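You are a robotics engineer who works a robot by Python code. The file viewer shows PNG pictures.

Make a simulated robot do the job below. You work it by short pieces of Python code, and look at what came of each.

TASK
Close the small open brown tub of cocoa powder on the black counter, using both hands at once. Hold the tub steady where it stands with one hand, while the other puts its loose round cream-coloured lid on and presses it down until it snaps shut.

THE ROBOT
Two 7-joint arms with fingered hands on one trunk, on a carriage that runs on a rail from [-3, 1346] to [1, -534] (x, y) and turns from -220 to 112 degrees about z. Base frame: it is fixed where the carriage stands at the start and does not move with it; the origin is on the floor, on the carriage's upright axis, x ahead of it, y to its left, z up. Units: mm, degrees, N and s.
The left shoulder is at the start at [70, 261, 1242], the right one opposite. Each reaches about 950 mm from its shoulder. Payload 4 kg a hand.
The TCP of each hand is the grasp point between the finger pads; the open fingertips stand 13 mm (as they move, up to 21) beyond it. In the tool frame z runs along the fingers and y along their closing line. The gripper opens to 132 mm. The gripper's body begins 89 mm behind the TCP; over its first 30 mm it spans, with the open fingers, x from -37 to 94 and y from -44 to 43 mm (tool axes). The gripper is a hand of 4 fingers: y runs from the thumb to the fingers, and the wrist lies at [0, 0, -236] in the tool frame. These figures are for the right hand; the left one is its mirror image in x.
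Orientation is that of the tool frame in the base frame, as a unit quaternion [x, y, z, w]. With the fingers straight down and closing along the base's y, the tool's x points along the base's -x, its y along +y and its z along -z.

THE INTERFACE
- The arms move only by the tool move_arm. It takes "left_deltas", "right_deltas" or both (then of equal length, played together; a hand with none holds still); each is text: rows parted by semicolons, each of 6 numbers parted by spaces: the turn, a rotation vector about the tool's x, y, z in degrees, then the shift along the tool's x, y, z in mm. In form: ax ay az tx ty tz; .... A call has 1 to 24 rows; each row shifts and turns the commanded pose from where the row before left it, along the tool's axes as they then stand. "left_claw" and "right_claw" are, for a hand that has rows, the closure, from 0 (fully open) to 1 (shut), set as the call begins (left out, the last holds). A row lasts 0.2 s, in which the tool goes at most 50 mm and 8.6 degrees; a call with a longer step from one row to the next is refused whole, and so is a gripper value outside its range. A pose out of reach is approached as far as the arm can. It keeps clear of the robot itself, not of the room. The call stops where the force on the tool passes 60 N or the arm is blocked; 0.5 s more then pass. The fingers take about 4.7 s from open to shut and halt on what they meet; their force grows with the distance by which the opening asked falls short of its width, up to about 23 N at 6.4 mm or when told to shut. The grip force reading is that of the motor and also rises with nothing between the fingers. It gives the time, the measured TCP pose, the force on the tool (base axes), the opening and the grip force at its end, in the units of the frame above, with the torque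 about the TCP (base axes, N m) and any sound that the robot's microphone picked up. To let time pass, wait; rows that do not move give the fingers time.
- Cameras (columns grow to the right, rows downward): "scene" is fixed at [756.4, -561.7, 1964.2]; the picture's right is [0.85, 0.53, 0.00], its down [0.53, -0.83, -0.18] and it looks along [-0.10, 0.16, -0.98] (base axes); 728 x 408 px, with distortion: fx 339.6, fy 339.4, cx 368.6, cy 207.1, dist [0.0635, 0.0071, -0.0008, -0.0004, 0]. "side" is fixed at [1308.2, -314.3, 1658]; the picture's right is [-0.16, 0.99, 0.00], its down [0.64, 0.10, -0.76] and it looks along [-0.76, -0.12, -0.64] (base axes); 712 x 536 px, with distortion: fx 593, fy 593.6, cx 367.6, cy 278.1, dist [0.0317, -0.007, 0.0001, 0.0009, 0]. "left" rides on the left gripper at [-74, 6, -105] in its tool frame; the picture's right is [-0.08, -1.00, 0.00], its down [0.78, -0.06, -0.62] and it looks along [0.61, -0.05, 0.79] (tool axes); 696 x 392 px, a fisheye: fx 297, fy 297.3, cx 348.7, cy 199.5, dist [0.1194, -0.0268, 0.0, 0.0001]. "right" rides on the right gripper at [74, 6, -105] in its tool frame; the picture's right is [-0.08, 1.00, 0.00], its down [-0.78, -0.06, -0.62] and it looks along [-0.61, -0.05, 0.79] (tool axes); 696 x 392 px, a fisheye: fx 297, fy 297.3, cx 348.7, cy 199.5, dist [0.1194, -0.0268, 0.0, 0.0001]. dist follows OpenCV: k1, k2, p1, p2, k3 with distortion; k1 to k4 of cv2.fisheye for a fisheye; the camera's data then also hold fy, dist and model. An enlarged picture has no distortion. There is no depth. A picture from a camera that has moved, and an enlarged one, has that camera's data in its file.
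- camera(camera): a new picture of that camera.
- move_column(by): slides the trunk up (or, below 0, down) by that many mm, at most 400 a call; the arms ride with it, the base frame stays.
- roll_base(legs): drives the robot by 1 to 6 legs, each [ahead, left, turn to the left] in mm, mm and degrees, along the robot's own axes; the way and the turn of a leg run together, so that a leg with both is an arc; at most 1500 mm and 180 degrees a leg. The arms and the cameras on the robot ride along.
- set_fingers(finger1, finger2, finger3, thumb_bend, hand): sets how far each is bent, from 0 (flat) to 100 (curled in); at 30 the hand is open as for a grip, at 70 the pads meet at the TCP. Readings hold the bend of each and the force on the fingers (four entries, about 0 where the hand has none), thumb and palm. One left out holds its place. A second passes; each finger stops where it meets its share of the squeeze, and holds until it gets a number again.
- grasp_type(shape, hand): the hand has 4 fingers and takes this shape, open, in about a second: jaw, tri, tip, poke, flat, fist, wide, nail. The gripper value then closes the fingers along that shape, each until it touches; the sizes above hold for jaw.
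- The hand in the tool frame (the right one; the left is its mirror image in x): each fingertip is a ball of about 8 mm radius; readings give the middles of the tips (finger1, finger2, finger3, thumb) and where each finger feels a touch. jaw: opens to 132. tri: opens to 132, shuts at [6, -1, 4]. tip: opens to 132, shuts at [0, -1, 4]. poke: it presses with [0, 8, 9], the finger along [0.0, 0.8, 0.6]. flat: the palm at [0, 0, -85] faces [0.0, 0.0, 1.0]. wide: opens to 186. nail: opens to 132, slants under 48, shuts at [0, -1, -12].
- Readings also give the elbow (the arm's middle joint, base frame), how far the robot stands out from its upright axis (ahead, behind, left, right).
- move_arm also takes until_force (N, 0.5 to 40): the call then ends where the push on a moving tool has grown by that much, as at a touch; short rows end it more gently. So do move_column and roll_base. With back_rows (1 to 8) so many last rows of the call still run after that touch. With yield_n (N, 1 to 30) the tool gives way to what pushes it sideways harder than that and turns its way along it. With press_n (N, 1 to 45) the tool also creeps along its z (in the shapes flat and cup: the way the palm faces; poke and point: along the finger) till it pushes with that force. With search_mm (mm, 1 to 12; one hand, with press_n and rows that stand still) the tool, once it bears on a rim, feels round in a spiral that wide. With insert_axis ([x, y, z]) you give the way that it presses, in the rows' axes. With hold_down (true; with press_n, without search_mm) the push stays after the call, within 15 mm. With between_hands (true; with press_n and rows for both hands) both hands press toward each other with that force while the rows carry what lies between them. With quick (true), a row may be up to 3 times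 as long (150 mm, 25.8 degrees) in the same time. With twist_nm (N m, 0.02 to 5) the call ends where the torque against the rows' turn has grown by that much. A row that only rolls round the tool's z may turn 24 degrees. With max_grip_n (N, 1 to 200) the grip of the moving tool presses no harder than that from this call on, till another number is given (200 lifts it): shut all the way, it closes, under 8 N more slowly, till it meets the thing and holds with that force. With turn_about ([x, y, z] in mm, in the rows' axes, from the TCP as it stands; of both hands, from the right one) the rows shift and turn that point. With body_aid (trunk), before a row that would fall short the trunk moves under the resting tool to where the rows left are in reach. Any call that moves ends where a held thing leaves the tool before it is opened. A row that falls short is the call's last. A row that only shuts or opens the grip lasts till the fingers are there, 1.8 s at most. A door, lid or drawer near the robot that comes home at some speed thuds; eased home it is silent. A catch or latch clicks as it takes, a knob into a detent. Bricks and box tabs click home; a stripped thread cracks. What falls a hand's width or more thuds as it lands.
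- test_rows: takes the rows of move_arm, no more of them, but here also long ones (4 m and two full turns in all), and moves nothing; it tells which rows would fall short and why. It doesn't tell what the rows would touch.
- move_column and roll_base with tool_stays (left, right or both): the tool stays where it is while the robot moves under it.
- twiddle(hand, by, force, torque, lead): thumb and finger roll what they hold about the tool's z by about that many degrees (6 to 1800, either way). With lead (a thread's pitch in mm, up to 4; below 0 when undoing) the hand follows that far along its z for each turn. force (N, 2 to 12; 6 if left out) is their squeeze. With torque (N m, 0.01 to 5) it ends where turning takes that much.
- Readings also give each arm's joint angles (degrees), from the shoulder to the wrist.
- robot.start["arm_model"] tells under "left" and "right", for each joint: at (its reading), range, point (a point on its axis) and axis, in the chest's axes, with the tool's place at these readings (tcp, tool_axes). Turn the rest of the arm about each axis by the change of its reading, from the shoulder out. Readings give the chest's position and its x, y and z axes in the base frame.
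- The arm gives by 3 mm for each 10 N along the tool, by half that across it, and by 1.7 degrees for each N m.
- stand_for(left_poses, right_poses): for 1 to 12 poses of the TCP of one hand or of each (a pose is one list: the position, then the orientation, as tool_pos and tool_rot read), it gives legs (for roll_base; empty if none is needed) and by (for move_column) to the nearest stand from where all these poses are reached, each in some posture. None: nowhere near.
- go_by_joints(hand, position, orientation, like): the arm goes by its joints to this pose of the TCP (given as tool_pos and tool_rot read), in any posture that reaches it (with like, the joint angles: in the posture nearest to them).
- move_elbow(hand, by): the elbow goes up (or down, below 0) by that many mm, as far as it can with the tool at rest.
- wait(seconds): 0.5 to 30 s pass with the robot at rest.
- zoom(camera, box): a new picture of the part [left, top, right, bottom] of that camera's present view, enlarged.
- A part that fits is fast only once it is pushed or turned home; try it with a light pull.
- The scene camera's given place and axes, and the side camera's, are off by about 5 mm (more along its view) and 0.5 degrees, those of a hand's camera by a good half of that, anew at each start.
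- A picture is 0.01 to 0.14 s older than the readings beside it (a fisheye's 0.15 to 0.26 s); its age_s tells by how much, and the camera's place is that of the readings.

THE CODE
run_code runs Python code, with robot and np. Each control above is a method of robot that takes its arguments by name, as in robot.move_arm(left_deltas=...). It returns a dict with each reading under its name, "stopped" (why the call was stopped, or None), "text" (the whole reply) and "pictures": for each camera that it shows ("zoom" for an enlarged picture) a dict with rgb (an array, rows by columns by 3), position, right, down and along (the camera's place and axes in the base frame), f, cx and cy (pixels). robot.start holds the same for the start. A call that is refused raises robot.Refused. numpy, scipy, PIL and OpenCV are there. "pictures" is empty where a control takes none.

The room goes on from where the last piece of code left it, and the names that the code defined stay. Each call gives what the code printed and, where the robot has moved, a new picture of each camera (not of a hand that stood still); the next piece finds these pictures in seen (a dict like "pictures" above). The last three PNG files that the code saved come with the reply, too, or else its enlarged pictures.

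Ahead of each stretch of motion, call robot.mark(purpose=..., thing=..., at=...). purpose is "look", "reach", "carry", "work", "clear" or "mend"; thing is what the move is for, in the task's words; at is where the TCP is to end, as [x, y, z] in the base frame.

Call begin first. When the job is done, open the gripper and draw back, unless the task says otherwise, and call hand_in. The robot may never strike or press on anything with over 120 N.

Request:
begin()

```text
The code runs in /workdir/runs/start0.
clock: 0.0
left_tool_pos: [557.5, -23.9, 1159.8]
left_tool_rot: [0.0, 1.0, 0.0, 0.0]
left_wrist_force: [-0.1, -0.2, 0.0]
left_wrist_torque: [-0.01, -0.02, 0.01]
left_width: 131.7
left_gripper_force: 0.0
left_shape: jaw
left_bend: [30.0, 30.0, 30.0, 30.0]
left_finger forces: [0.0, 0.0, 0.0, 0.0, 0.1, 0.0]
left_fingertips: [[-22.6, 74.2, 4.2], [-0.1, 74.5, 4.1], [22.0, 73.8, 5.7], [-0.1, -75.9, 3.6]]
left_joint angles: [99.5, 6.7, -79.0, 67.1, -85.8, 104.8, -28.1]
left_elbow: [440.2, 275.4, 1309.6]
right_tool_pos: [370.1, -417.2, 1168.5]
right_tool_rot: [0.001, 1.0, 0.0, 0.0]
right_wrist_force: [0.3, -0.2, -0.1]
right_wrist_torque: [0.0, 0.0, 0.0]
right_width: 131.8
right_gripper_force: 0.0
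right_shape: jaw
right_bend: [30.0, 30.0, 30.0, 30.0]
right_finger forces: [0.0, 0.1, 0.0, 0.0, 0.0, 0.1]
right_fingertips: [[22.5, 73.7, 5.2], [0.1, 74.4, 5.3], [-23.8, 73.3, 5.7], [0.3, -75.1, 3.9]]
right_joint angles: [3.5, 112.9, 7.9, 116.3, -64.4, 89.7, 117.2]
right_elbow: [92.0, -604.1, 1392.6]
trunk travel left (down, up): [-719.0, 221.0]
robot x, y, heading: [-2.3, 1.2, 0.2]
stands out: [665.0, 219.0, 1557.0, 744.0]
chest position: [-0.7, 0.5, 1240.7]
chest axes: [[1.0, 0.0, 0.0], [0.0, 1.0, 0.0], [0.0, 0.0, 1.0]]
at 0 s; pictures: scene, right, left, side
```

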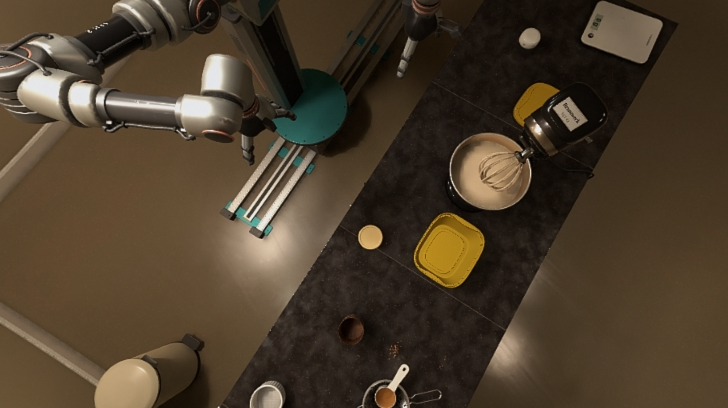

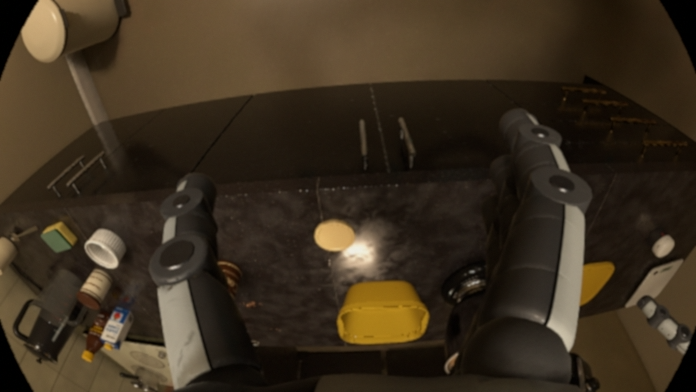

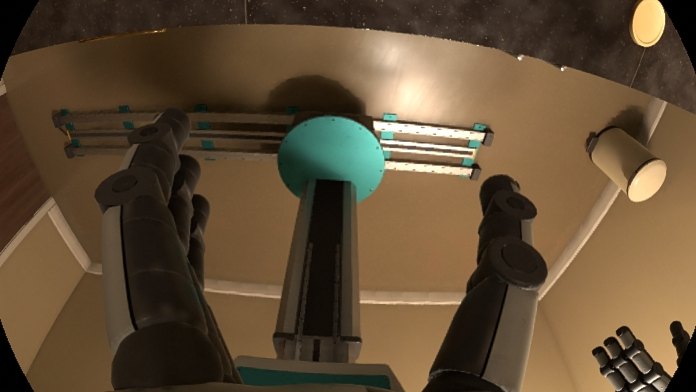

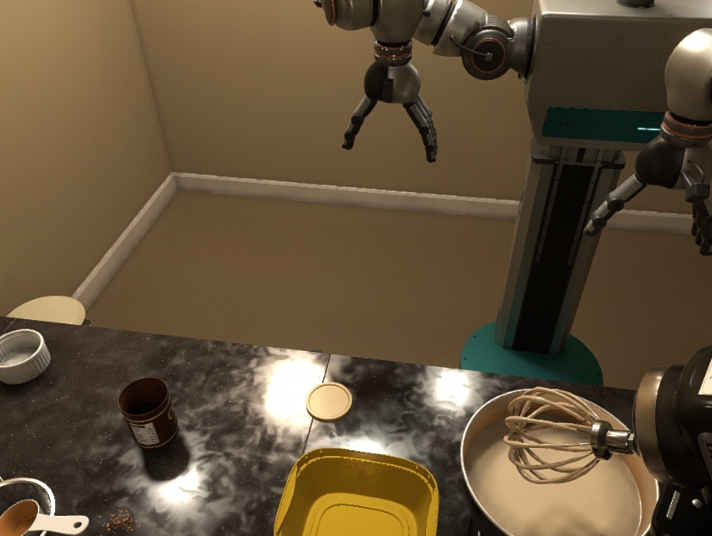

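```python
from PIL import Image
import json
print({k:(v if k not in('pictures','text') else None) for k,v in robot.start.items()})
Z={}
for n,(c,b) in dict(a=('side',[100,360,200,470]),b=('side',[290,365,370,435]),c=('scene',[320,210,400,360])).items():
    r=robot.zoom(camera=c,box=b); p=r['pictures']['zoom']; Z[n]=p
    print({k:(v if k!='rgb' else v.shape) for k,v in p.items()})
    Image.fromarray(p['rgb']).save(n+'.png')
```

```text
{'stopped': None, 'text': None, 'clock': 0.0, 'left_tool_pos': [557.5, -23.9, 1159.8], 'left_tool_rot': [0.0, 1.0, 0.0, 0.0], 'left_wrist_force': [-0.1, -0.2, 0.0], 'left_wrist_torque': [-0.01, -0.02, 0.01], 'left_width': 131.7, 'left_gripper_force': 0.0, 'left_shape': 'jaw', 'left_bend': [30.0, 30.0, 30.0, 30.0], 'left_finger forces': [0.0, 0.0, 0.0, 0.0, 0.1, 0.0], 'left_fingertips': [[-22.6, 74.2, 4.2], [-0.1, 74.5, 4.1], [22.0, 73.8, 5.7], [-0.1, -75.9, 3.6]], 'left_joint angles': [99.5, 6.7, -79.0, 67.1, -85.8, 104.8, -28.1], 'left_elbow': [440.2, 275.4, 1309.6], 'right_tool_pos': [370.1, -417.2, 1168.5], 'right_tool_rot': [0.001, 1.0, 0.0, 0.0], 'right_wrist_force': [0.3, -0.2, -0.1], 'right_wrist_torque': [0.0, 0.0, 0.0], 'right_width': 131.8, 'right_gripper_force': 0.0, 'right_shape': 'jaw', 'right_bend': [30.0, 30.0, 30.0, 30.0], 'right_finger forces': [0.0, 0.1, 0.0, 0.0, 0.0, 0.1], 'right_fingertips': [[22.5, 73.7, 5.2], [0.1, 74.4, 5.3], [-23.8, 73.3, 5.7], [0.3, -75.1, 3.9]], 'right_joint angles': [3.5, 112.9, 7.9, 116.3, -64.4, 89.7, 117.2], 'right_elbow': [92.0, -604.1, 1392.6], 'trunk travel left (down, up)': [-719.0, 221.0], 'robot x, y, heading': [-2.3, 1.2, 0.2], 'stands out': [665.0, 219.0, 1557.0, 744.0], 'chest position': [-0.7, 0.5, 1240.7], 'chest axes': [[1.0, 0.0, 0.0], [0.0, 1.0, 0.0], [0.0, 0.0, 1.0]], 'pictures':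 None, 'arm_model': {'left': {'at': [99.49, 6.66, -78.96, 67.14, -85.83, 104.79, -28.06], 'range': [[-66.0, 170.0], [-23.0, 147.0], [-147.0, 147.0], [2.0, 144.0], [-164.0, 164.0], [-115.0, 115.0], [-172.0, 172.0]], 'point': [[70.0, 187.9, 0.0], [70.0, 261.0, 0.0], [179.5, 274.0, 18.3], [437.5, 273.7, 67.5], [512.9, 198.7, 96.7], [558.0, -23.5, 154.0], [558.0, -23.4, 99.0]], 'axis': [[0.0, -1.0, 0.0], [-0.1649, 0.0, 0.9863], [-0.9796, -0.116, -0.1638], [0.1838, -0.1901, -0.9644], [-0.455, 0.8532, -0.2549], [0.8824, 0.4705, -0.0001], [0.0003, -0.0004, 1.0]], 'slides': [False, False, False, False, False, False, False], 'tcp': [558.0, -23.4, -82.4], 'tool_axes': [[-1.0, -0.0001, 0.0003], [-0.0001, 1.0, 0.0004], [-0.0003, 0.0004, -1.0]]}, 'right': {'at': [3.46, 112.95, 7.95, 116.31, -64.43, 89.71, 117.21], 'range': [[-66.0, 170.0], [-23.0, 147.0], [-147.0, 147.0], [2.0, 144.0], [-164.0, 164.0], [-115.0, 115.0], [-172.0, 172.0]], 'point': [[70.0, -188.0, 0.0], [70.0, -261.1, 0.0], [67.4, -364.0, 43.5], [92.0, -602.5, 150.9], [199.0, -579.3, 163.9], [369.3, -419.2, 162.7], [369.4, -419.2, 107.7]], 'axis': [[0.0, -1.0, 0.0], [-0.9982, 0.0, -0.0604], [-0.0236, -0.9209, 0.3892], [-0.1931, 0.3862, 0.902], [0.8897, 0.4564, -0.0049], [-0.4564, 0.8898, -0.0002], [0.0002, -0.0001, -1.0]], 'slides': [False, False, False, False, False, False, False], 'tcp': [369.4, -419.2, -73.6], 'tool_axes': [[-1.0, 0.001, -0.0002], [0.001, 1.0, -0.0001], [0.0002, -0.0001, -1.0]]}}}
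{'position': array([1308.2, -314.3, 1658. ]), 'right': array([-0.156 ,  0.9878,  0.    ]), 'down': array([ 0.6364,  0.1005, -0.7648]), 'along': array([-0.7554, -0.1193, -0.6443]), 'f': 2921.0, 'cx': 1422.3, 'cy': -400.8, 'age_s': 0.087, 'rgb': (539, 712, 3)}
{'position': array([1308.2, -314.3, 1658. ]), 'right': array([-0.156 ,  0.9878,  0.    ]), 'down': array([ 0.6364,  0.1005, -0.7648]), 'along': array([-0.7554, -0.1193, -0.6443]), 'f': 4586.1, 'cx': 646.4, 'cy': -670.7, 'age_s': 0.087, 'rgb': (539, 712, 3)}
{'position': array([ 756.4, -561.7, 1964.2]), 'right': array([0.8453, 0.5343, 0.    ]), 'down': array([ 0.5253, -0.8309, -0.1835]), 'along': array([-0.0981,  0.1551, -0.983 ]), 'f': 936.0, 'cx': 387.6, 'cy': -8.2, 'age_s': 0.093, 'rgb': (409, 728, 3)}
at 0 s; pictures: a.png, b.png, c.png
```

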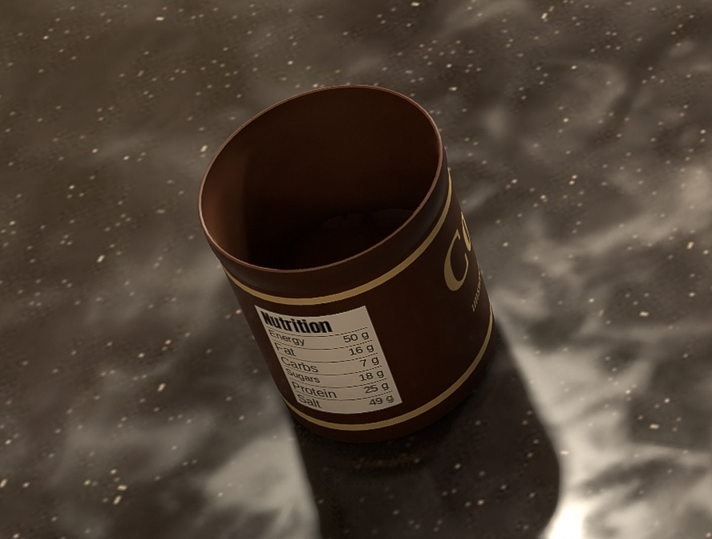

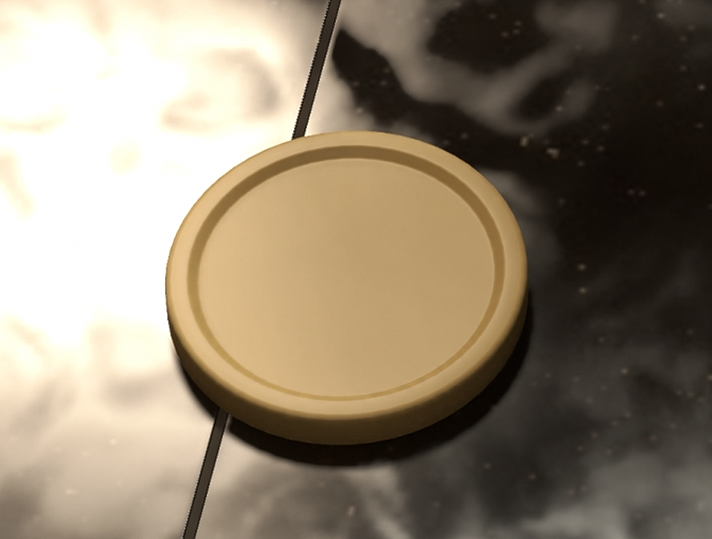

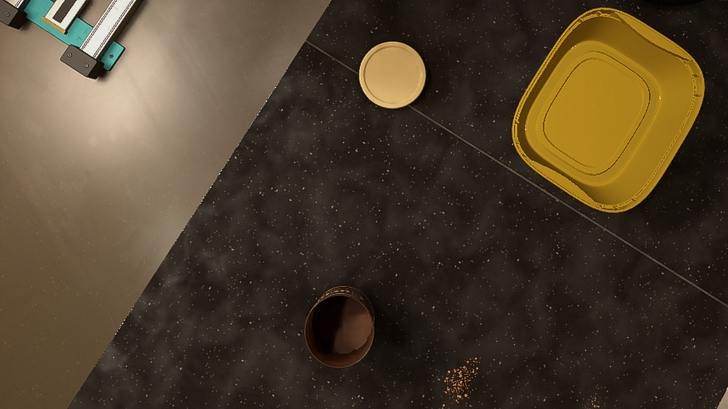

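```python
for n,(c,b) in dict(d=('scene',[330,305,375,355]),e=('scene',[350,217,390,257]),f=('right',[305,210,365,260])).items():
    r=robot.zoom(camera=c,box=b); p=r['pictures']['zoom']; Z[n]=p
    print({k:(v if k!='rgb' else v.shape) for k,v in p.items()})
    Image.fromarray(p['rgb']).save(n+'.png')
for c,p in robot.start['pictures'].items(): print(c,{k:(v if k!='rgb' else v.shape) for k,v in p.items()})
```

```text
{'position': array([ 756.4, -561.7, 1964.2]), 'right': array([0.8453, 0.5343, 0.    ]), 'down': array([ 0.5253, -0.8309, -0.1835]), 'along': array([-0.0981,  0.1551, -0.983 ]), 'f': 2836.9, 'cx': 497.5, 'cy': -814.2, 'age_s': 0.093, 'rgb': (409, 728, 3)}
{'position': array([ 756.4, -561.7, 1964.2]), 'right': array([0.8453, 0.5343, 0.    ]), 'down': array([ 0.5253, -0.8309, -0.1835]), 'along': array([-0.0981,  0.1551, -0.983 ]), 'f': 3471.7, 'cx': 349.8, 'cy': -101.2, 'age_s': 0.093, 'rgb': (409, 728, 3)}
{'position': array([ 294.7, -413. , 1273. ]), 'right': array([0.0793, 0.9968, 0.001 ]), 'down': array([ 0.7833, -0.0629,  0.6184]), 'along': array([ 0.6165, -0.0483, -0.7858]), 'f': 2596.4, 'cx': 469.7, 'cy': 34.1, 'age_s': 0.228, 'rgb': (696, 696, 3)}
scene {'position': array([ 756.4, -561.7, 1964.2]), 'right': array([0.8453, 0.5343, 0.    ]), 'down': array([ 0.5253, -0.8309, -0.1835]), 'along': array([-0.0981,  0.1551, -0.983 ]), 'f': 339.6, 'cx': 368.6, 'cy': 207.1, 'fy': 339.4, 'dist': array([ 0.0635,  0.0071, -0.0008, -0.0004,  0.    ]), 'model': 'radial', 'age_s': 0.093, 'rgb': (408, 728, 3)}
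right {'position': array([ 294.7, -413. , 1273. ]), 'right': array([0.0793, 0.9968, 0.001 ]), 'down': array([ 0.7833, -0.0629,  0.6184]), 'along': array([ 0.6165, -0.0483, -0.7858]), 'f': 297.0, 'cx': 348.7, 'cy': 199.5, 'fy': 297.3, 'dist': array([ 1.194e-01, -2.680e-02,  0.000e+00,  1.000e-04]), 'model': 'fisheye', 'age_s': 0.228, 'rgb': (392, 696, 3)}
left {'position': array([ 632.7,  -18.1, 1263.6]), 'right': array([ 7.670e-02, -9.971e-01, -9.000e-04]), 'down': array([-0.7846, -0.0609,  0.617 ]), 'along': array([-0.6153, -0.0467, -0.7869]), 'f': 297.0, 'cx': 348.7, 'cy': 199.5, 'fy': 297.3, 'dist': array([ 1.194e-01, -2.680e-02,  0.000e+00,  1.000e-04]), 'model': 'fisheye', 'age_s': 0.186, 'rgb': (392, 696, 3)}
side {'position': array([1308.2, -314.3, 1658. ]), 'right': array([-0.156 ,  0.9878,  0.    ]), 'down': array([ 0.6364,  0.1005, -0.7648]), 'along': array([-0.7554, -0.1193, -0.6443]), 'f': 593.0, 'cx': 367.6, 'cy': 278.1, 'fy': 593.6, 'dist': array([ 0.0317, -0.007 ,  0.0001,  0.0009,  0.    ]), 'model': 'radial', 'age_s': 0.087, 'rgb': (536, 712, 3)}
at 0 s; pictures: d.png, e.png, f.png
```

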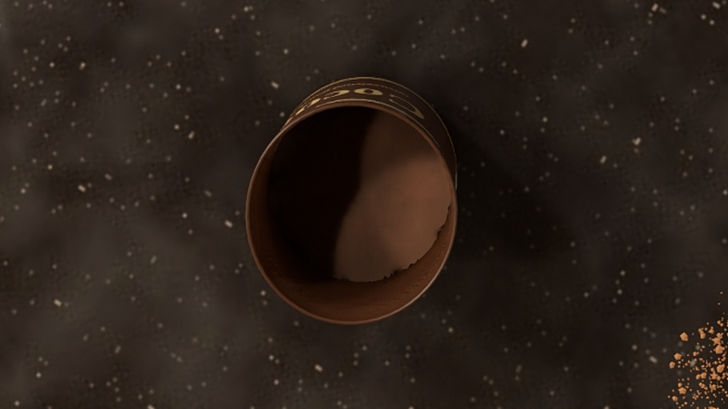

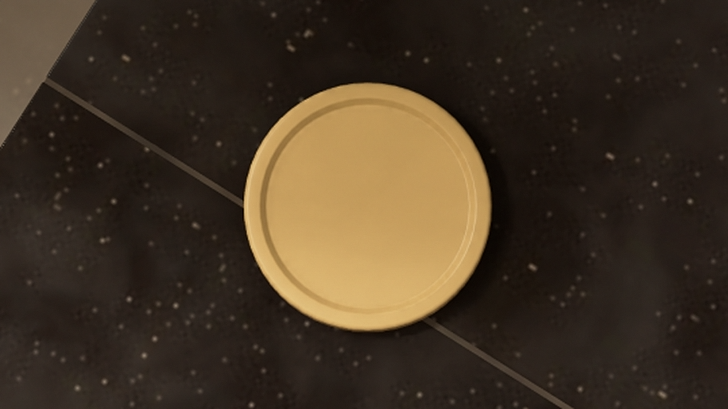

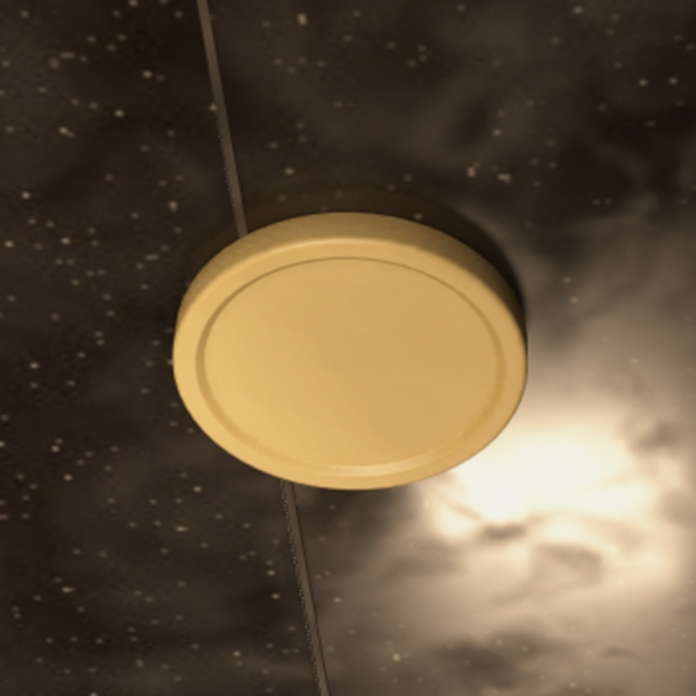

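```python
from scipy.optimize import least_squares
from scipy.spatial.transform import Rotation as R
import cv2
def ray(p,u,v):
    d=p['along']+p['right']*(u-p['cx'])/p['f']+p['down']*(v-p['cy'])/p['f']; return np.array(p['position'],float),d/np.linalg.norm(d)
def tri(rs):
    A=np.zeros((3,3));b=np.zeros(3)
    for o,d in rs:
        M=np.eye(3)-np.outer(d,d);A+=M;b+=M@o
    x=np.linalg.solve(A,b); return x,[np.linalg.norm(np.cross(x-o,d)).round(1) for o,d in rs]
def onz(p,u,v,z):
    o,d=ray(p,u,v); return o+d*(z-o[2])/d[2]
def proj(p,X):
    X=np.atleast_2d(X)-p['position']; z=X@p['along']; return np.c_[p['cx']+p['f']*(X@p['right'])/z,p['cy']+p['f']*(X@p['down'])/z]
def zm(n,c,b):
    p=robot.zoom(camera=c,box=b)['pictures']['zoom']; Z[n]=p; Image.fromarray(p['rgb']).save(n+'.png'); return p
print('lid',tri([ray(Z['b'],346,272),ray(Z['e'],368,206),ray(Z['f'],350,364)]))
print('lid',tri([ray(Z['b'],346,272),ray(Z['e'],368,206)]))
print('lid',tri([ray(Z['e'],368,206),ray(Z['f'],350,364)]))
print('tub',tri([ray(Z['a'],322,177),ray(Z['d'],351,213)]))
zm('g','left',[620,0,680,55]); zm('h','right',[205,250,260,305]); zm('i','side',[0,300,450,536])
```

```text
lid (array([ 703.74578963, -471.94226555,  868.59809873]), [np.float64(3.2), np.float64(2.9), np.float64(1.3)])
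lid (array([ 705.82799154, -471.91868794,  873.57388863]), [np.float64(2.5), np.float64(2.5)])
lid (array([ 704.28576282, -470.39141873,  866.7383485 ]), [np.float64(1.4), np.float64(1.4)])
tub (array([ 803.61701839, -729.50696054,  955.31050228]), [np.float64(1.3), np.float64(1.3)])
at 0 s; pictures: g.png, h.png, i.png
```

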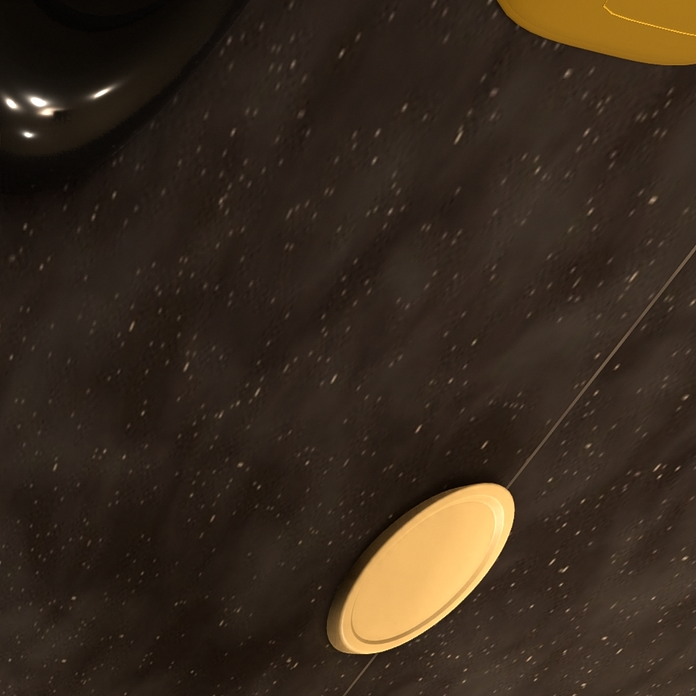

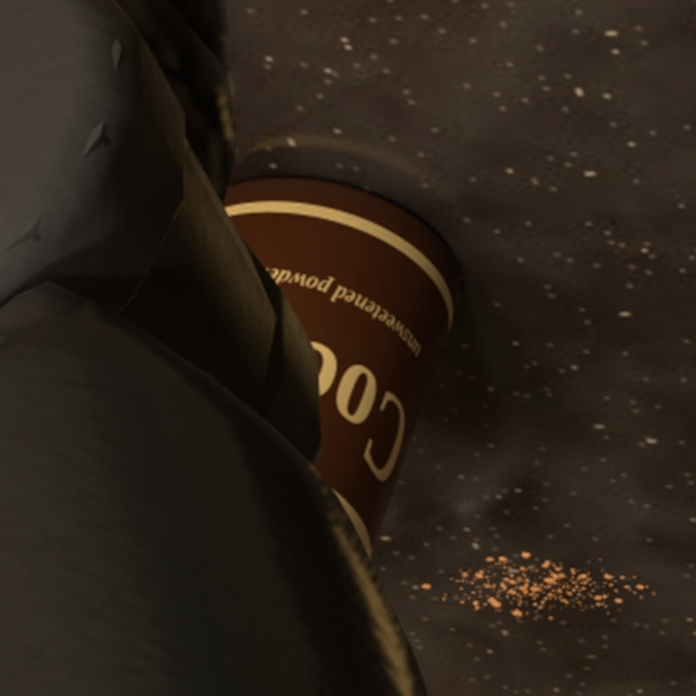

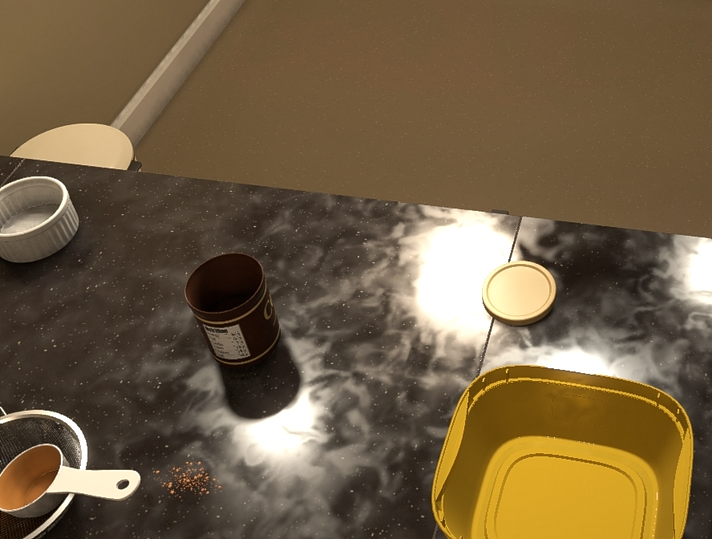

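```python
print('lid4',tri([ray(Z['b'],346,272),ray(Z['e'],368,206),ray(Z['f'],350,364),ray(Z['g'],427,568)]))
print('lidhand',tri([ray(Z['f'],350,364),ray(Z['g'],427,568)]))
def fitc(p,pts,z):
    P=np.array([onz(p,u,v,z) for u,v in pts])[:,:2]
    s=least_squares(lambda q:np.linalg.norm(P-q[:2],axis=1)-q[2],[*P.mean(0),35]); return s.x.round(1),np.abs(s.fun).max().round(2)
rimA=[(199,207),(208,170),(240,127),(290,96),(352,85),(400,93),(432,118),(444,155),(434,195),(400,235),(350,260),(290,271),(240,263),(210,240)]
rimD=[(246,215),(256,168),(285,127),(350,100),(400,111),(440,152),(457,210),(445,262),(405,305),(348,324),(290,304),(257,262)]
for z in (945,950,955,960): print(z,fitc(Z['a'],rimA,z),fitc(Z['d'],rimD,z))
botA=[(296,417),(320,435),(365,444),(410,433),(450,408),(480,372),(494,335)]
for z in (850,855,860,865,870): print('bot',z,fitc(Z['a'],botA,z))
print('botH',[fitc(Z['h'],[(228,186),(260,177),(300,175),(350,184),(400,205),(440,236),(459,270)],z) for z in (850,855,860,865)])
# lid
lt=[(174,360),(190,420),(250,471),(350,490),(450,467),(510,412),(527,360)]
lb=[(200,266),(250,232),(300,217),(350,211),(400,217),(450,234),(500,272)]
for z in (860,865,870): print('lidtop',z,fitc(Z['f'],lt,z))
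for z in (850,855,860): print('lidbot',z,fitc(Z['f'],lb,z))
print('edge',onz(Z['c'],331,0,860),onz(Z['c'],70,405,860),onz(Z['i'],0,155,860),onz(Z['i'],711,238,860))
print('seam', tri([ray(Z['c'],306,41),ray(Z['i'],521,216)]))
print('ramekin',onz(Z['i'],30,235,870),'spoon',onz(Z['i'],135,484,930), 'yellow',[onz(Z['c'],u,v,930).round() for u,v in [(513,130),(520,100),(580,15),(540,175),(610,212)]])
```

```text
lid4 (array([ 703.10645716, -471.7762645 ,  867.56015217]), [np.float64(3.5), np.float64(3.1), np.float64(0.2), np.float64(1.8)])
lidhand (array([ 702.16380841, -471.1631306 ,  867.47149558]), [np.float64(0.8), np.float64(0.8)])
945 (array([ 796.1, -736.8,   36.3]), np.float64(0.97)) (array([ 803.2, -729.4,   36.2]), np.float64(0.52))
950 (array([ 799.7, -733.9,   36. ]), np.float64(0.96)) (array([ 803. , -728.6,   36. ]), np.float64(0.51))
955 (array([ 803.3, -730.9,   35.8]), np.float64(0.96)) (array([ 802.8, -727.8,   35.8]), np.float64(0.51))
960 (array([ 806.9, -728. ,   35.5]), np.float64(0.95)) (array([ 802.5, -726.9,   35.6]), np.float64(0.51))
bot 850 (array([ 794.2, -739.7,   33.5]), np.float64(0.62))
bot 855 (array([ 797.4, -737.1,   33.3]), np.float64(0.61))
bot 860 (array([ 800.6, -734.5,   33.1]), np.float64(0.61))
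bot 865 (array([ 803.8, -731.8,   32.9]), np.float64(0.61))
bot 870 (array([ 807. , -729.2,   32.7]), np.float64(0.6))
botH [(array([ 813.3, -739.4,   34.2]), np.float64(0.25)), (array([ 807.2, -735.5,   33.8]), np.float64(0.24)), (array([ 801.1, -731.6,   33.4]), np.float64(0.24)), (array([ 794.9, -727.8,   33. ]), np.float64(0.24))]
lidtop 860 (array([ 712.9, -473.5,   39.7]), np.float64(0.93))
lidtop 865 (array([ 707.8, -472.8,   39.2]), np.float64(0.91))
lidtop 870 (array([ 702.8, -472.1,   38.7]), np.float64(0.9))
lidbot 850 (array([ 714.6, -473.2,   41.1]), np.float64(0.34))
lidbot 855 (array([ 709.7, -472.5,   40.6]), np.float64(0.34))
lidbot 860 (array([ 704.7, -471.8,   40.1]), np.float64(0.34))
edge [ 594.22159288 -432.15815019  860.        ] [ 597.59050225 -969.54572488  860.        ] [  594.18181601 -1143.55714043   860.        ] [ 592.74076582 -280.59610906  860.        ]
seam (array([ 597.84024033, -492.24336149,  866.24333796]), [np.float64(2.4), np.float64(2.4)])
ramekin [  714.27986042 -1021.70946979   870.        ] spoon [ 988.92495512 -727.1077727   930.        ] yellow [array([ 851., -455.,  930.]), array([ 841., -423.,  930.]), array([ 849., -306.,  930.]), array([ 901., -481.,  930.]), array([ 985., -474.,  930.])]
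at 0 s; pictures: none, as the robot has not moved
```

```python
AM=robot.start['arm_model']
def fk(h,q,full=False):
    m=AM[h]; Rm=np.eye(3); t=np.zeros(3); pts=[]
    for i in range(7):
        a=np.array(m['axis'][i]);a/=np.linalg.norm(a);p=np.array(m['point'][i])
        pts.append(Rm@p+t)
        Ri=R.from_rotvec(a*np.radians(q[i]-m['at'][i])).as_matrix()
        t=t+Rm@(p-Ri@p); Rm=Rm@Ri
    P=Rm@np.array(m['tcp'])+t; O=Rm@np.array(m['tool_axes']).T
    return (P,O,pts) if full else (P,O)
for h in ('left','right'):
    q=list(AM[h]['at'])
    for e in (2,10,20,30,40,50,60):
        q[3]=e; P,O,pts=fk(h,q,True); print(h,e,np.linalg.norm(pts[5]-pts[1]).round(1),end='; ')
    print()
def Rdown(yaw): return (R.from_euler('z',yaw,degrees=True)*R.from_quat([0,1,0,0]))
def Rside(yaw,tilt):
    M=np.array([[0,0,1],[0,-1,0],[1,0,0]],float).T
    return R.from_euler('z',yaw,degrees=True)*R.from_euler('y',tilt,degrees=True)*R.from_matrix(M)
T=np.array([801,-731.])
for th in (-30,-34,-38,-40,-42,-45):
    Rz=R.from_euler('z',th,degrees=True)
    for H in (1050,1100,1150):
        c=np.array([1,-534,H]); sl=c+Rz.apply([70,261,0]); sr=c+Rz.apply([70,-261,0])
        wl=np.array([*T,965+236]); wr=np.array([*T,897])+Rside(3,12).apply([0,0,-236-10])
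        print(th,H,np.linalg.norm(wl-sl).round(),np.linalg.norm(wr-sr).round())
print(robot.stand_for(left_poses=[[801,-731,965,*Rdown(-32).as_quat()],[801,-731,1000,*Rdown(-32).as_quat()],[703,-471,880,*Rdown(-20).as_quat()]],right_poses=[[791,-731,899,*Rside(3,12).as_quat()]])['text'])
zm('j','side',[300,0,480,180]); zm('k','side',[0,0,712,536]); zm('l','scene',[0,0,728,408])
```

```text
left 2 705.8; left 10 702.8; left 20 694.3; left 30 680.5; left 40 661.6; left 50 637.6; left 60 608.9; 
right 2 705.8; right 10 703.3; right 20 695.4; right 30 682.2; right 40 663.8; right 50 640.4; right 60 612.2; 
-30 1050 738.0 640.0
-30 1100 729.0 650.0
-30 1150 724.0 663.0
-34 1050 720.0 657.0
-34 1100 711.0 667.0
-34 1150 706.0 680.0
-38 1050 702.0 674.0
-38 1100 693.0 683.0
-38 1150 688.0 696.0
-40 1050 694.0 682.0
-40 1100 685.0 692.0
-40 1150 679.0 704.0
-42 1050 686.0 691.0
-42 1100 676.0 700.0
-42 1150 671.0 712.0
-45 1050 673.0 703.0
-45 1100 664.0 712.0
-45 1150 658.0 724.0
legs: None
by: None
at 0 s; pictures: scene, side, j.png, k.png, l.png
```

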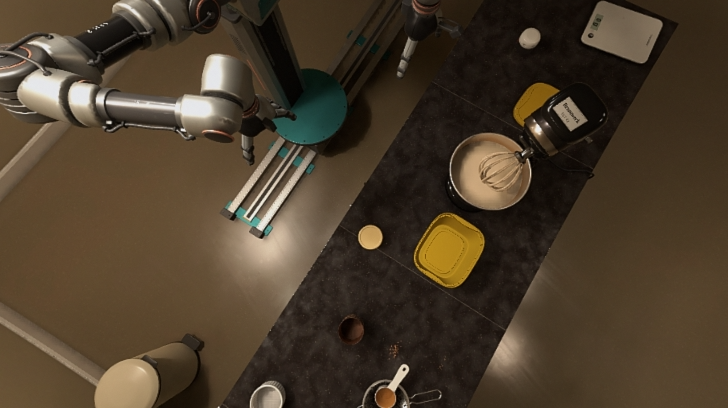

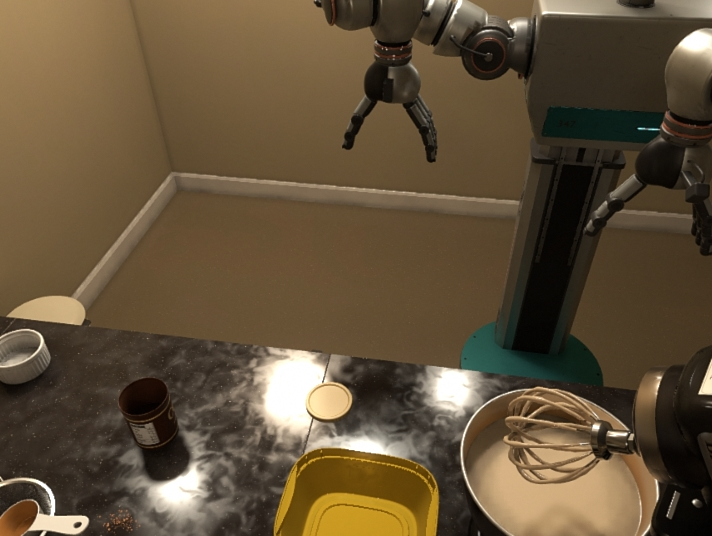

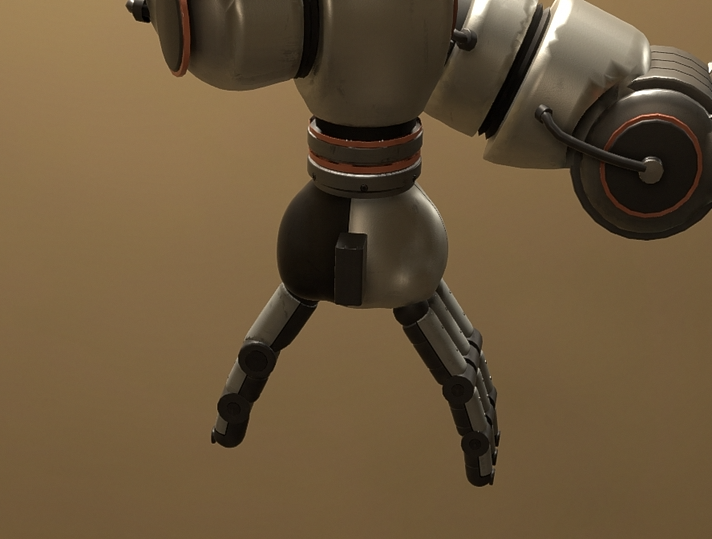

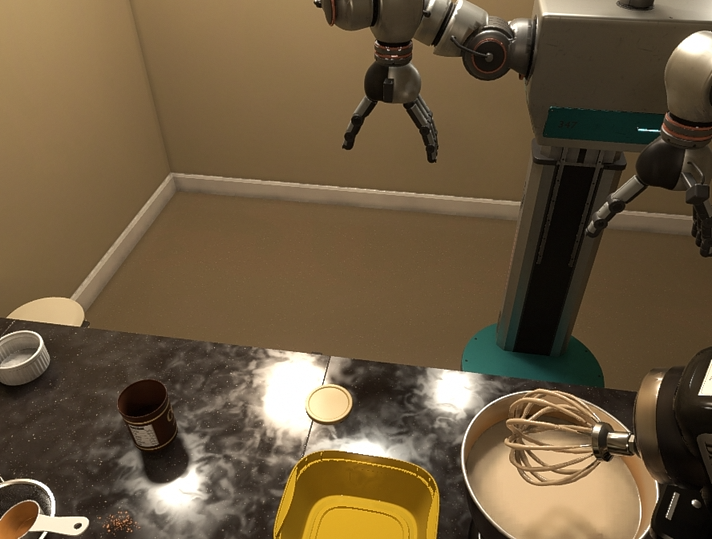

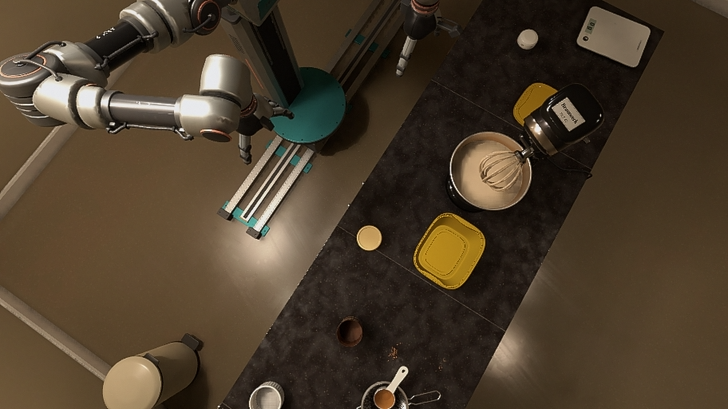

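```python
from scipy.optimize import minimize
def wrist(h,q4): 
    return fk(h,list(q4)+[0,0,0],True)[2][5]
# max inward reach: for given distance d from shoulder, max inward y with j2>=lim
tab=[]
for e in (5,10,15,20,25,30,35,40,45,50,60,70):
    best=max((wrist('right',[90,-22,j3,e])[1]+261,j3) for j3 in np.arange(-147,148,3))
    d=np.linalg.norm(wrist('right',[90,-22,best[1],e])-[70,-261,0]); tab.append((d,best[0]))
    print(e,round(d),round(best[0]),best[1],np.degrees(np.arcsin(best[0]/d)).round(1))
tab=np.array(tab)[::-1]
for th in (-20,-24,-28,-30,-32,-34,-36,-38):
    Rz=R.from_euler('z',th,degrees=True)
    for H in (1050,1100,1150,1240):
        c=np.array([1,-534,H]); sl=c+Rz.apply([70,261,0]); sr=c+Rz.apply([70,-261,0])
        a=np.r_[T-sl[:2],0];a/=np.linalg.norm(a)
        dl=[np.linalg.norm(np.array([*T,955])+249*(np.array([0,0,np.cos(np.radians(t))])-a*np.sin(np.radians(t)))-sl).round() for t in (0,5,10,15,20,25)]
        o=[]
        for yaw in range(-10,50,2):
            w=Rz.inv().apply(np.array([*T,897])+Rside(yaw,12).apply([0,0,-246])-sr); d=np.linalg.norm(w)
            o.append((round(min(703-d,(np.interp(d,tab[:,0],tab[:,1])-w[1])*.5)),yaw,round(d)))
        print(th,H,[int(x) for x in dl],max(o))
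```

```text
5 708 329 -147 27.7
10 709 344 -138 29.0
15 708 362 -126 30.8
20 706 382 -120 32.8
25 703 402 -114 34.9
30 698 421 -111 37.1
35 692 438 -108 39.3
40 685 454 -105 41.5
45 677 468 -105 43.8
50 667 480 -105 46.1
60 644 498 -102 50.7
70 615 506 -102 55.2
-20 1050 [784, 763, 741, 719, 698, 676] (108, 8, 595)
-20 1100 [776, 754, 732, 711, 689, 668] (98, 6, 605)
-20 1150 [771, 749, 727, 706, 685, 664] (83, 8, 620)
-20 1240 [770, 748, 727, 706, 685, 666] (48, 8, 655)
-24 1050 [766, 744, 722, 701, 679, 658] (90, 6, 613)
-24 1100 [757, 735, 714, 692, 671, 650] (80, 6, 623)
-24 1150 [752, 730, 708, 687, 666, 645] (66, 6, 637)
-24 1240 [751, 729, 708, 687, 667, 647] (32, 6, 671)
-28 1050 [747, 726, 704, 683, 661, 640] (72, 6, 631)
-28 1100 [739, 717, 695, 674, 652, 631] (62, 6, 641)
-28 1150 [733, 712, 690, 668, 647, 627] (48, 8, 655)
-28 1240 [732, 711, 689, 668, 648, 629] (15, 8, 688)
-30 1050 [738, 717, 695, 673, 652, 630] (63, 8, 640)
-30 1100 [729, 708, 686, 664, 643, 622] (53, 8, 650)
-30 1150 [724, 702, 681, 659, 638, 618] (40, 6, 663)
-30 1240 [723, 701, 680, 659, 639, 620] (7, 8, 696)
-32 1050 [729, 708, 686, 665, 643, 622] (54, 8, 649)
-32 1100 [720, 699, 677, 655, 634, 613] (45, 6, 658)
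-32 1150 [715, 693, 671, 650, 629, 608] (31, 8, 672)
-32 1240 [714, 692, 671, 650, 630, 611] (-1, 6, 704)
-34 1050 [720, 699, 677, 656, 634, 613] (46, 6, 657)
-34 1100 [711, 690, 668, 646, 625, 604] (36, 6, 667)
-34 1150 [706, 684, 662, 641, 620, 599] (23, 6, 680)
-34 1240 [705, 683, 662, 641, 621, 601] (-16, 16, 719)
-36 1050 [712, 690, 669, 647, 625, 604] (36, 8, 667)
-36 1100 [703, 681, 659, 638, 616, 595] (28, 6, 675)
-36 1150 [697, 675, 653, 632, 611, 590] (15, 6, 688)
-36 1240 [696, 674, 653, 632, 612, 593] (-26, 18, 729)
-38 1050 [703, 682, 660, 638, 617, 595] (25, 12, 678)
-38 1100 [694, 672, 650, 629, 607, 586] (17, 10, 686)
-38 1150 [688, 666, 645, 623, 602, 582] (0, 12, 700)
-38 1240 [687, 665, 644, 623, 603, 584] (-35, 18, 737)
at 0 s; pictures: none, as the robot has not moved
```

```python
def _rot(a,t):
    K=np.array([[0,-a[2],a[1]],[a[2],0,-a[0]],[-a[1],a[0],0]]); return np.eye(3)+np.sin(t)*K+(1-np.cos(t))*K@K
MM={h:dict(a=[np.array(x)/np.linalg.norm(x) for x in AM[h]['axis']],p=[np.array(x) for x in AM[h]['point']],at=np.array(AM[h]['at']),tcp=np.array(AM[h]['tcp']),O=R.from_matrix(np.array(AM[h]['tool_axes']).T).as_matrix(),rg=np.array(AM[h]['range'])) for h in AM}
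def fk(h,q,full=False):
    m=MM[h]; Rm=np.eye(3); t=np.zeros(3); pts=[]
    for i in range(7):
        p=m['p'][i]; pts.append(Rm@p+t); Ri=_rot(m['a'][i],np.radians(q[i]-m['at'][i]))
        t=t+Rm@(p-Ri@p); Rm=Rm@Ri
    P=Rm@m['tcp']+t; O=Rm@m['O']
    return (P,O,pts) if full else (P,O)
def tochest(P,Ro,th,c):
    Rz=R.from_euler('z',th,degrees=True).inv(); return Rz.apply(np.array(P,float)-c),(Rz*Ro).as_matrix()
def err(h,q,Pc,Oc):
    P,O=fk(h,q); return np.r_[P-Pc,R.from_matrix(O@Oc.T).as_rotvec()*300]
def ik(h,Pc,Oc,q0,w=0.02,mg=3):
    rg=MM[h]['rg']; q0=np.clip(q0,rg[:,0]+mg+.01,rg[:,1]-mg-.01)
    s=least_squares(lambda q:np.r_[err(h,q,Pc,Oc),w*(q-q0)],q0,bounds=(rg[:,0]+mg,rg[:,1]-mg)); return s.x,np.linalg.norm(s.fun[:6])
def spare(h,Pc,Oc,q0,mg=3):
    rg=MM[h]['rg']; d=Pc-MM[h]['p'][1]; d[2]=0; d/=np.linalg.norm(d)
    q,e=ik(h,Pc-60*d,Oc,q0)
    s=minimize(lambda x:-x[7],np.r_[q,-60],constraints=dict(type='eq',fun=lambda x:err(h,x[:7],Pc+x[7]*d,Oc)),bounds=[(a+mg,b-mg) for a,b in rg]+[(-200,200)],method='SLSQP',options=dict(maxiter=150))
    return round(s.x[7]),s.x[:7].round().tolist(),s.success
for th in (-32,-36,-39,-42):
    for H in (1060,1110,1160):
        c=np.array([1,-534,H])
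        print(th,H,'L',spare('left',*tochest([*T,968],Rdown(-32),th,c),MM['left']['at']))
        for q0 in ([70,0,-80,50,0,-20,0],[70,0,-80,50,-90,20,90]):
            print('      R',spare('right',*tochest([791,-731,899],Rside(6,12),th,c),np.array(q0,float)))
```

```text
-32 1060 L (-21, [99.0, 6.0, -19.0, 7.0, -161.0, 105.0, -94.0], True)
      R (44, [70.0, -20.0, -84.0, 32.0, -8.0, -15.0, 169.0], True)
      R (44, [70.0, -20.0, -84.0, 32.0, -8.0, -15.0, 169.0], True)
-32 1110 L (-12, [95.0, 6.0, -19.0, 7.0, -161.0, 101.0, -94.0], True)
      R (30, [62.0, -20.0, -73.0, 32.0, -23.0, -13.0, 169.0], True)
      R (30, [62.0, -20.0, -73.0, 32.0, -23.0, -13.0, 169.0], True)
-32 1160 L (-7, [91.0, 6.0, -19.0, 7.0, -161.0, 97.0, -94.0], True)
      R (10, [53.0, -20.0, -61.0, 32.0, -40.0, -10.0, 169.0], True)
      R (10, [53.0, -20.0, -61.0, 32.0, -40.0, -10.0, 169.0], True)
-36 1060 L (-3, [99.0, 10.0, -20.0, 7.0, -161.0, 105.0, -94.0], True)
      R (17, [70.0, -20.0, -86.0, 39.0, -7.0, -18.0, 169.0], True)
      R (17, [70.0, -20.0, -86.0, 39.0, -7.0, -18.0, 169.0], True)
-36 1110 L (6, [95.0, 10.0, -20.0, 7.0, -161.0, 101.0, -94.0], True)
      R (4, [61.0, -20.0, -78.0, 37.0, -20.0, -15.0, 169.0], True)
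      R (4, [61.0, -20.0, -78.0, 37.0, -20.0, -15.0, 169.0], True)
-36 1160 L (11, [91.0, 10.0, -19.0, 7.0, -161.0, 97.0, -94.0], True)
      R (-14, [53.0, -20.0, -68.0, 37.0, -35.0, -12.0, 169.0], True)
      R (-14, [53.0, -20.0, -68.0, 37.0, -35.0, -12.0, 169.0], True)
-39 1060 L (11, [99.0, 14.0, -21.0, 7.0, -161.0, 105.0, -95.0], True)
      R (-3, [69.0, -20.0, -88.0, 44.0, -6.0, -20.0, 169.0], True)
      R (-3, [69.0, -20.0, -88.0, 44.0, -6.0, -20.0, 169.0], True)
-39 1110 L (19, [95.0, 14.0, -20.0, 7.0, -161.0, 101.0, -95.0], True)
      R (-15, [61.0, -20.0, -81.0, 42.0, -18.0, -17.0, 169.0], True)
      R (-15, [61.0, -20.0, -81.0, 42.0, -18.0, -17.0, 169.0], True)
-39 1160 L (24, [91.0, 14.0, -19.0, 7.0, -161.0, 97.0, -95.0], True)
      R (-33, [52.0, -20.0, -73.0, 40.0, -32.0, -14.0, 169.0], True)
      R (-33, [52.0, -20.0, -73.0, 40.0, -32.0, -14.0, 169.0], True)
-42 1060 L (24, [99.0, 17.0, -21.0, 7.0, -161.0, 105.0, -95.0], True)
      R (-25, [69.0, -20.0, -89.0, 48.0, -6.0, -22.0, 169.0], True)
      R (-25, [69.0, -20.0, -89.0, 48.0, -6.0, -22.0, 169.0], True)
-42 1110 L (32, [95.0, 17.0, -20.0, 7.0, -161.0, 101.0, -95.0], True)
      R (-36, [61.0, -20.0, -84.0, 46.0, -17.0, -19.0, 169.0], True)
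      R (-36, [61.0, -20.0, -84.0, 46.0, -17.0, -19.0, 169.0], True)
-42 1160 L (37, [91.0, 17.0, -19.0, 7.0, -161.0, 97.0, -95.0], True)
      R (-51, [52.0, -20.0, -77.0, 44.0, -29.0, -15.0, 169.0], True)
      R (-51, [52.0, -20.0, -77.0, 44.0, -29.0, -15.0, 169.0], True)
at 0 s; pictures: none, as the robot has not moved
```

```python
def Rlid(yaw,tilt): return R.from_euler('z',yaw,degrees=True)*R.from_euler('y',-tilt,degrees=True)*R.from_quat([0,1,0,0])
print(Rlid(-30,18).as_matrix().round(2))
print('wall corner',onz(Z['k'],176,190,0),onz(Z['k'],517,222,0))
print('bin',tri([ray(Z['k'],47,325),ray(Z['l'],134,386)]))
print('bowl',tri([ray(Z['k'],555,478),ray(Z['l'],487,171)]),'mixer head',tri([ray(Z['k'],660,425),ray(Z['l'],535,138)]))
for th,H in ((-24,1240),(-24,1140),(-26,1120),(-28,1120)):
    c=np.array([1,-534,H])
    print(th,H,'L',[spare('left',*tochest(np.array([*T,978])-Rlid(-30,t).apply([0,0,13]),Rlid(-30,t),th,c),MM['left']['at'])[0] for t in (12,15,18)],'R',spare('right',*tochest([791,-732,902],Rside(6,13),th,c),np.array([70,0,-80,50,0,-20,150.])))
def simpath(h,q,poses,th,c,show=3):
    Rz=R.from_euler('z',th,degrees=True)
    for i,(P,Ro) in enumerate(poses):
        q,e=ik(h,*tochest(P,Ro,th,c),q,w=0.3)
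        if i%show==show-1 or i==len(poses)-1:
            pts=fk(h,q,True)[2]
            print(i,np.round(P),q.round(),round(e,1),'elb',(Rz.apply(pts[3])+c).round())
    return q
th=-26;c=np.array([1,-534,1120.]);Rz=R.from_euler('z',th,degrees=True)
P0=c+Rz.apply(MM['right']['tcp']);R0=Rdown(th);R1=Rside(6,13);P1=np.array([791,-732,902])+R1.apply([15,0,-110])
rv=(R0.inv()*R1).as_rotvec();an=np.linalg.norm(rv);print(P0,P1,np.degrees(an))
for v in (rv,rv*(an-2*np.pi)/an):
    q=simpath('right',MM['right']['at'],[(P0+(P1-P0)*s,R0*R.from_rotvec(v*s)) for s in np.linspace(0,1,25)[1:]]+[(np.array([791,-732,902]),R1)],th,c);print()
```

```text
[[-0.82  0.5   0.27]
 [ 0.48  0.87 -0.15]
 [-0.31  0.   -0.95]]
wall corner [-1194.12380917 -1723.08944995     0.        ] [-1174.22760779    25.72237678     0.        ]
bin (array([  172.33669251, -1487.73835758,   376.27000453]), [np.float64(4.5), np.float64(4.5)])
bowl (array([ 891.16887084, -154.18907448, 1029.4653849 ]), [np.float64(4.2), np.float64(4.2)]) mixer head (array([ 924.3986479 ,  -92.36094647, 1189.06041555]), [np.float64(3.1), np.float64(3.1)])
-24 1240 L [9, 21, 34] R (10, [41.0, -20.0, -24.0, 32.0, -72.0, -1.0, 165.0], True)
-24 1140 L [4, 17, 30] R (68, [60.0, -20.0, -51.0, 20.0, -43.0, -6.0, 169.0], True)
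-26 1120 L [11, 22, 37] R (65, [63.0, -20.0, -64.0, 22.0, -29.0, -8.0, 169.0], True)
-28 1120 L [20, 33, 46] R (54, [63.0, -20.0, -69.0, 25.0, -25.0, -10.0, 169.0], True)
[  149.24933597 -1072.70876583  1046.4       ] [ 687.76222124 -742.85072779  941.36016695] 155.08492129305017
2 [  217. -1031.  1033.] [-12. 119.  14. 112. -51.  76. 129.] 0.3 elb [ -128. -1119.  1298.]
5 [ 284. -990. 1020.] [-24. 123.  18. 111. -40.  62. 139.] 0.2 elb [  -82. -1125.  1301.]
8 [ 351. -949. 1007.] [-35. 126.  23. 111. -29.  46. 148.] 0.2 elb [  -40. -1132.  1291.]
11 [ 419. -908.  994.] [-47. 129.  30. 113. -19.  28. 155.] 0.2 elb [    3. -1138.  1268.]
14 [ 486. -867.  981.] [-62. 132.  42. 115. -11.   7. 160.] 0.3 elb [   53. -1143.  1224.]
17 [ 553. -825.  968.] [-63. 143.  45. 116.   3. -12. 169.] 46.4 elb [  116. -1111.  1241.]
20 [ 620. -784.  954.] [-63. 144.  50. 117.  20. -20. 169.] 122.6 elb [  123. -1106.  1245.]
23 [ 688. -743.  941.] [-63. 144.  55. 116.  35. -23. 169.] 216.1 elb [  123. -1105.  1248.]
24 [ 791 -732  902] [-63. 144.  53. 112.  35. -17. 169.] 298.4 elb [  123. -1105.  1247.]

2 [  217. -1031.  1033.] [-16. 133.  23. 122. -69.  76. 115.] 0.3 elb [  -77. -1079.  1367.]
5 [ 284. -990. 1020.] [-34. 144.  45. 123. -83.  82. 119.] 1.3 elb [   37. -1066.  1367.]
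8 [ 351. -949. 1007.] [ -63.  144.   77.  124. -108.  106.  108.] 24.9 elb [  123. -1100.  1259.]
11 [ 419. -908.  994.] [ -63.  144.   75.  129. -124.   98.   88.] 76.6 elb [  123. -1100.  1258.]
14 [ 486. -867.  981.] [ -63.  144.   70.  131. -140.   86.   69.] 109.6 elb [  124. -1101.  1255.]
17 [ 553. -825.  968.] [ -63.  144.   66.  129. -154.   69.   51.] 130.9 elb [  124. -1102.  1253.]
20 [ 620. -784.  954.] [ -63.  144.   63.  123. -161.   48.   31.] 152.7 elb [  124. -1103.  1252.]
23 [ 688. -743.  941.] [ -63.  144.   62.  115. -161.   28.    9.] 188.6 elb [  124. -1103.  1251.]
24 [ 791 -732  902] [ -63.  144.   61.  110. -161.   21.    8.] 282.3 elb [  124. -1103.  1250.]
at 0 s; pictures: none, as the robot has not moved
```

```python
def show(r,hs=('left','right')):
    global last; last={**globals().get('last',{}),**r}
    print('stopped',r['stopped'],'clock',r.get('clock'))
    for k,v in r.items():
        if k in('text','pictures','stopped','clock','arm_model'): continue
        if (k.startswith('left') and 'left' not in hs) or (k.startswith('right') and 'right' not in hs): continue
        print(' ',k,v)
robot.mark(purpose='reach',thing='tub of cocoa powder and its lid',at=[487,-808,1040])
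r=robot.roll_base(legs=[[126,-535,-27.2]]); print(r['text'])
if r['stopped'] is None and r['robot x, y, heading'][1]<-520:
    r=robot.move_column(by=-120)
show(r)
```

```text
clock: 3.8
left_tool_pos: [488.2, -804.3, 1159.5]
left_tool_rot: [0.233, 0.972, 0.001, 0.0]
left_wrist_force: [-0.3, 0.7, -0.6]
left_wrist_torque: [0.0, 0.02, 0.03]
left_width: 131.7
left_gripper_force: 0.1
left_shape: jaw
left_bend: [30.0, 30.0, 30.0, 30.0]
left_finger forces: [0.0, 0.0, 0.1, 0.0, 0.0, 0.0]
left_fingertips: [[-22.6, 74.2, 4.2], [-0.1, 74.5, 4.1], [22.0, 73.8, 5.7], [-0.1, -75.9, 3.6]]
left_joint angles: [99.5, 6.7, -79.0, 67.1, -85.8, 104.8, -28.1]
left_elbow: [512.6, -486.0, 1310.4]
right_tool_pos: [139.9, -1071.7, 1168.8]
right_tool_rot: [0.234, 0.972, -0.001, 0.0]
right_wrist_force: [0.3, -0.1, 0.6]
right_wrist_torque: [-0.01, 0.01, 0.03]
right_width: 131.8
right_gripper_force: 0.1
right_shape: jaw
right_bend: [30.0, 30.0, 30.0, 30.0]
right_finger forces: [0.0, 0.0, 0.1, 0.0, 0.0, 0.1]
right_fingertips: [[22.5, 73.7, 5.2], [0.1, 74.4, 5.3], [-23.8, 73.3, 5.7], [0.3, -75.1, 3.9]]
right_joint angles: [3.5, 113.0, 7.9, 116.3, -64.4, 89.7, 117.2]
right_elbow: [-190.4, -1106.4, 1392.6]
trunk travel left (down, up): [-719.0, 221.0]
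robot x, y, heading: [-2.3, -531.8, -26.8]
stands out: [665.0, 1060.0, 1913.0, 683.0]
chest position: [0.3, -530.8, 1242.2]
chest axes: [[0.891, -0.4541, 0.0003], [0.4541, 0.891, -0.0007], [0.0001, 0.0008, 1.0]]
stopped None clock 5.8
  left_tool_pos [487.2, -806.8, 1039.5]
  left_tool_rot [0.233, 0.972, 0.001, 0.0]
  left_wrist_force [0.5, 0.2, -0.2]
  left_wrist_torque [-0.01, 0.01, 0.01]
  left_width 131.7
  left_gripper_force 0.0
  left_shape jaw
  left_bend [30.0, 30.0, 30.0, 30.0]
  left_finger forces [0.0, 0.0, 0.1, 0.0, 0.0, 0.1]
  left_fingertips [[-22.6, 74.2, 4.2], [-0.1, 74.5, 4.1], [22.0, 73.8, 5.7], [-0.1, -75.9, 3.6]]
  left_joint angles [99.4, 6.6, -78.9, 67.2, -86.0, 104.8, -28.0]
  left_elbow [515.1, -486.4, 1192.4]
  right_tool_pos [138.8, -1071.6, 1047.6]
  right_tool_rot [0.234, 0.972, 0.0, 0.0]
  right_wrist_force [-0.5, -0.1, 0.5]
  right_wrist_torque [0.01, 0.01, 0.02]
  right_width 131.8
  right_gripper_force 0.0
  right_shape jaw
  right_bend [30.0, 30.0, 30.0, 30.0]
  right_finger forces [0.0, 0.1, 0.0, 0.0, 0.0, 0.1]
  right_fingertips [[22.5, 73.7, 5.2], [0.1, 74.4, 5.3], [-23.8, 73.3, 5.7], [0.3, -75.1, 3.9]]
  right_joint angles [3.5, 112.8, 7.9, 116.4, -64.6, 89.7, 117.2]
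  right_elbow [-190.5, -1109.6, 1272.9]
  trunk travel left (down, up) [-599.0, 341.0]
  robot x, y, heading [-2.3, -531.9, -26.8]
  stands out [665.0, 1060.0, 1913.0, 684.0]
  chest position [1.1, -530.1, 1124.4]
  chest axes [[0.8909, -0.4542, 0.0004], [0.4542, 0.8909, -0.0001], [-0.0003, 0.0003, 1.0]]
at 6 s; pictures: scene, right, left, side
```

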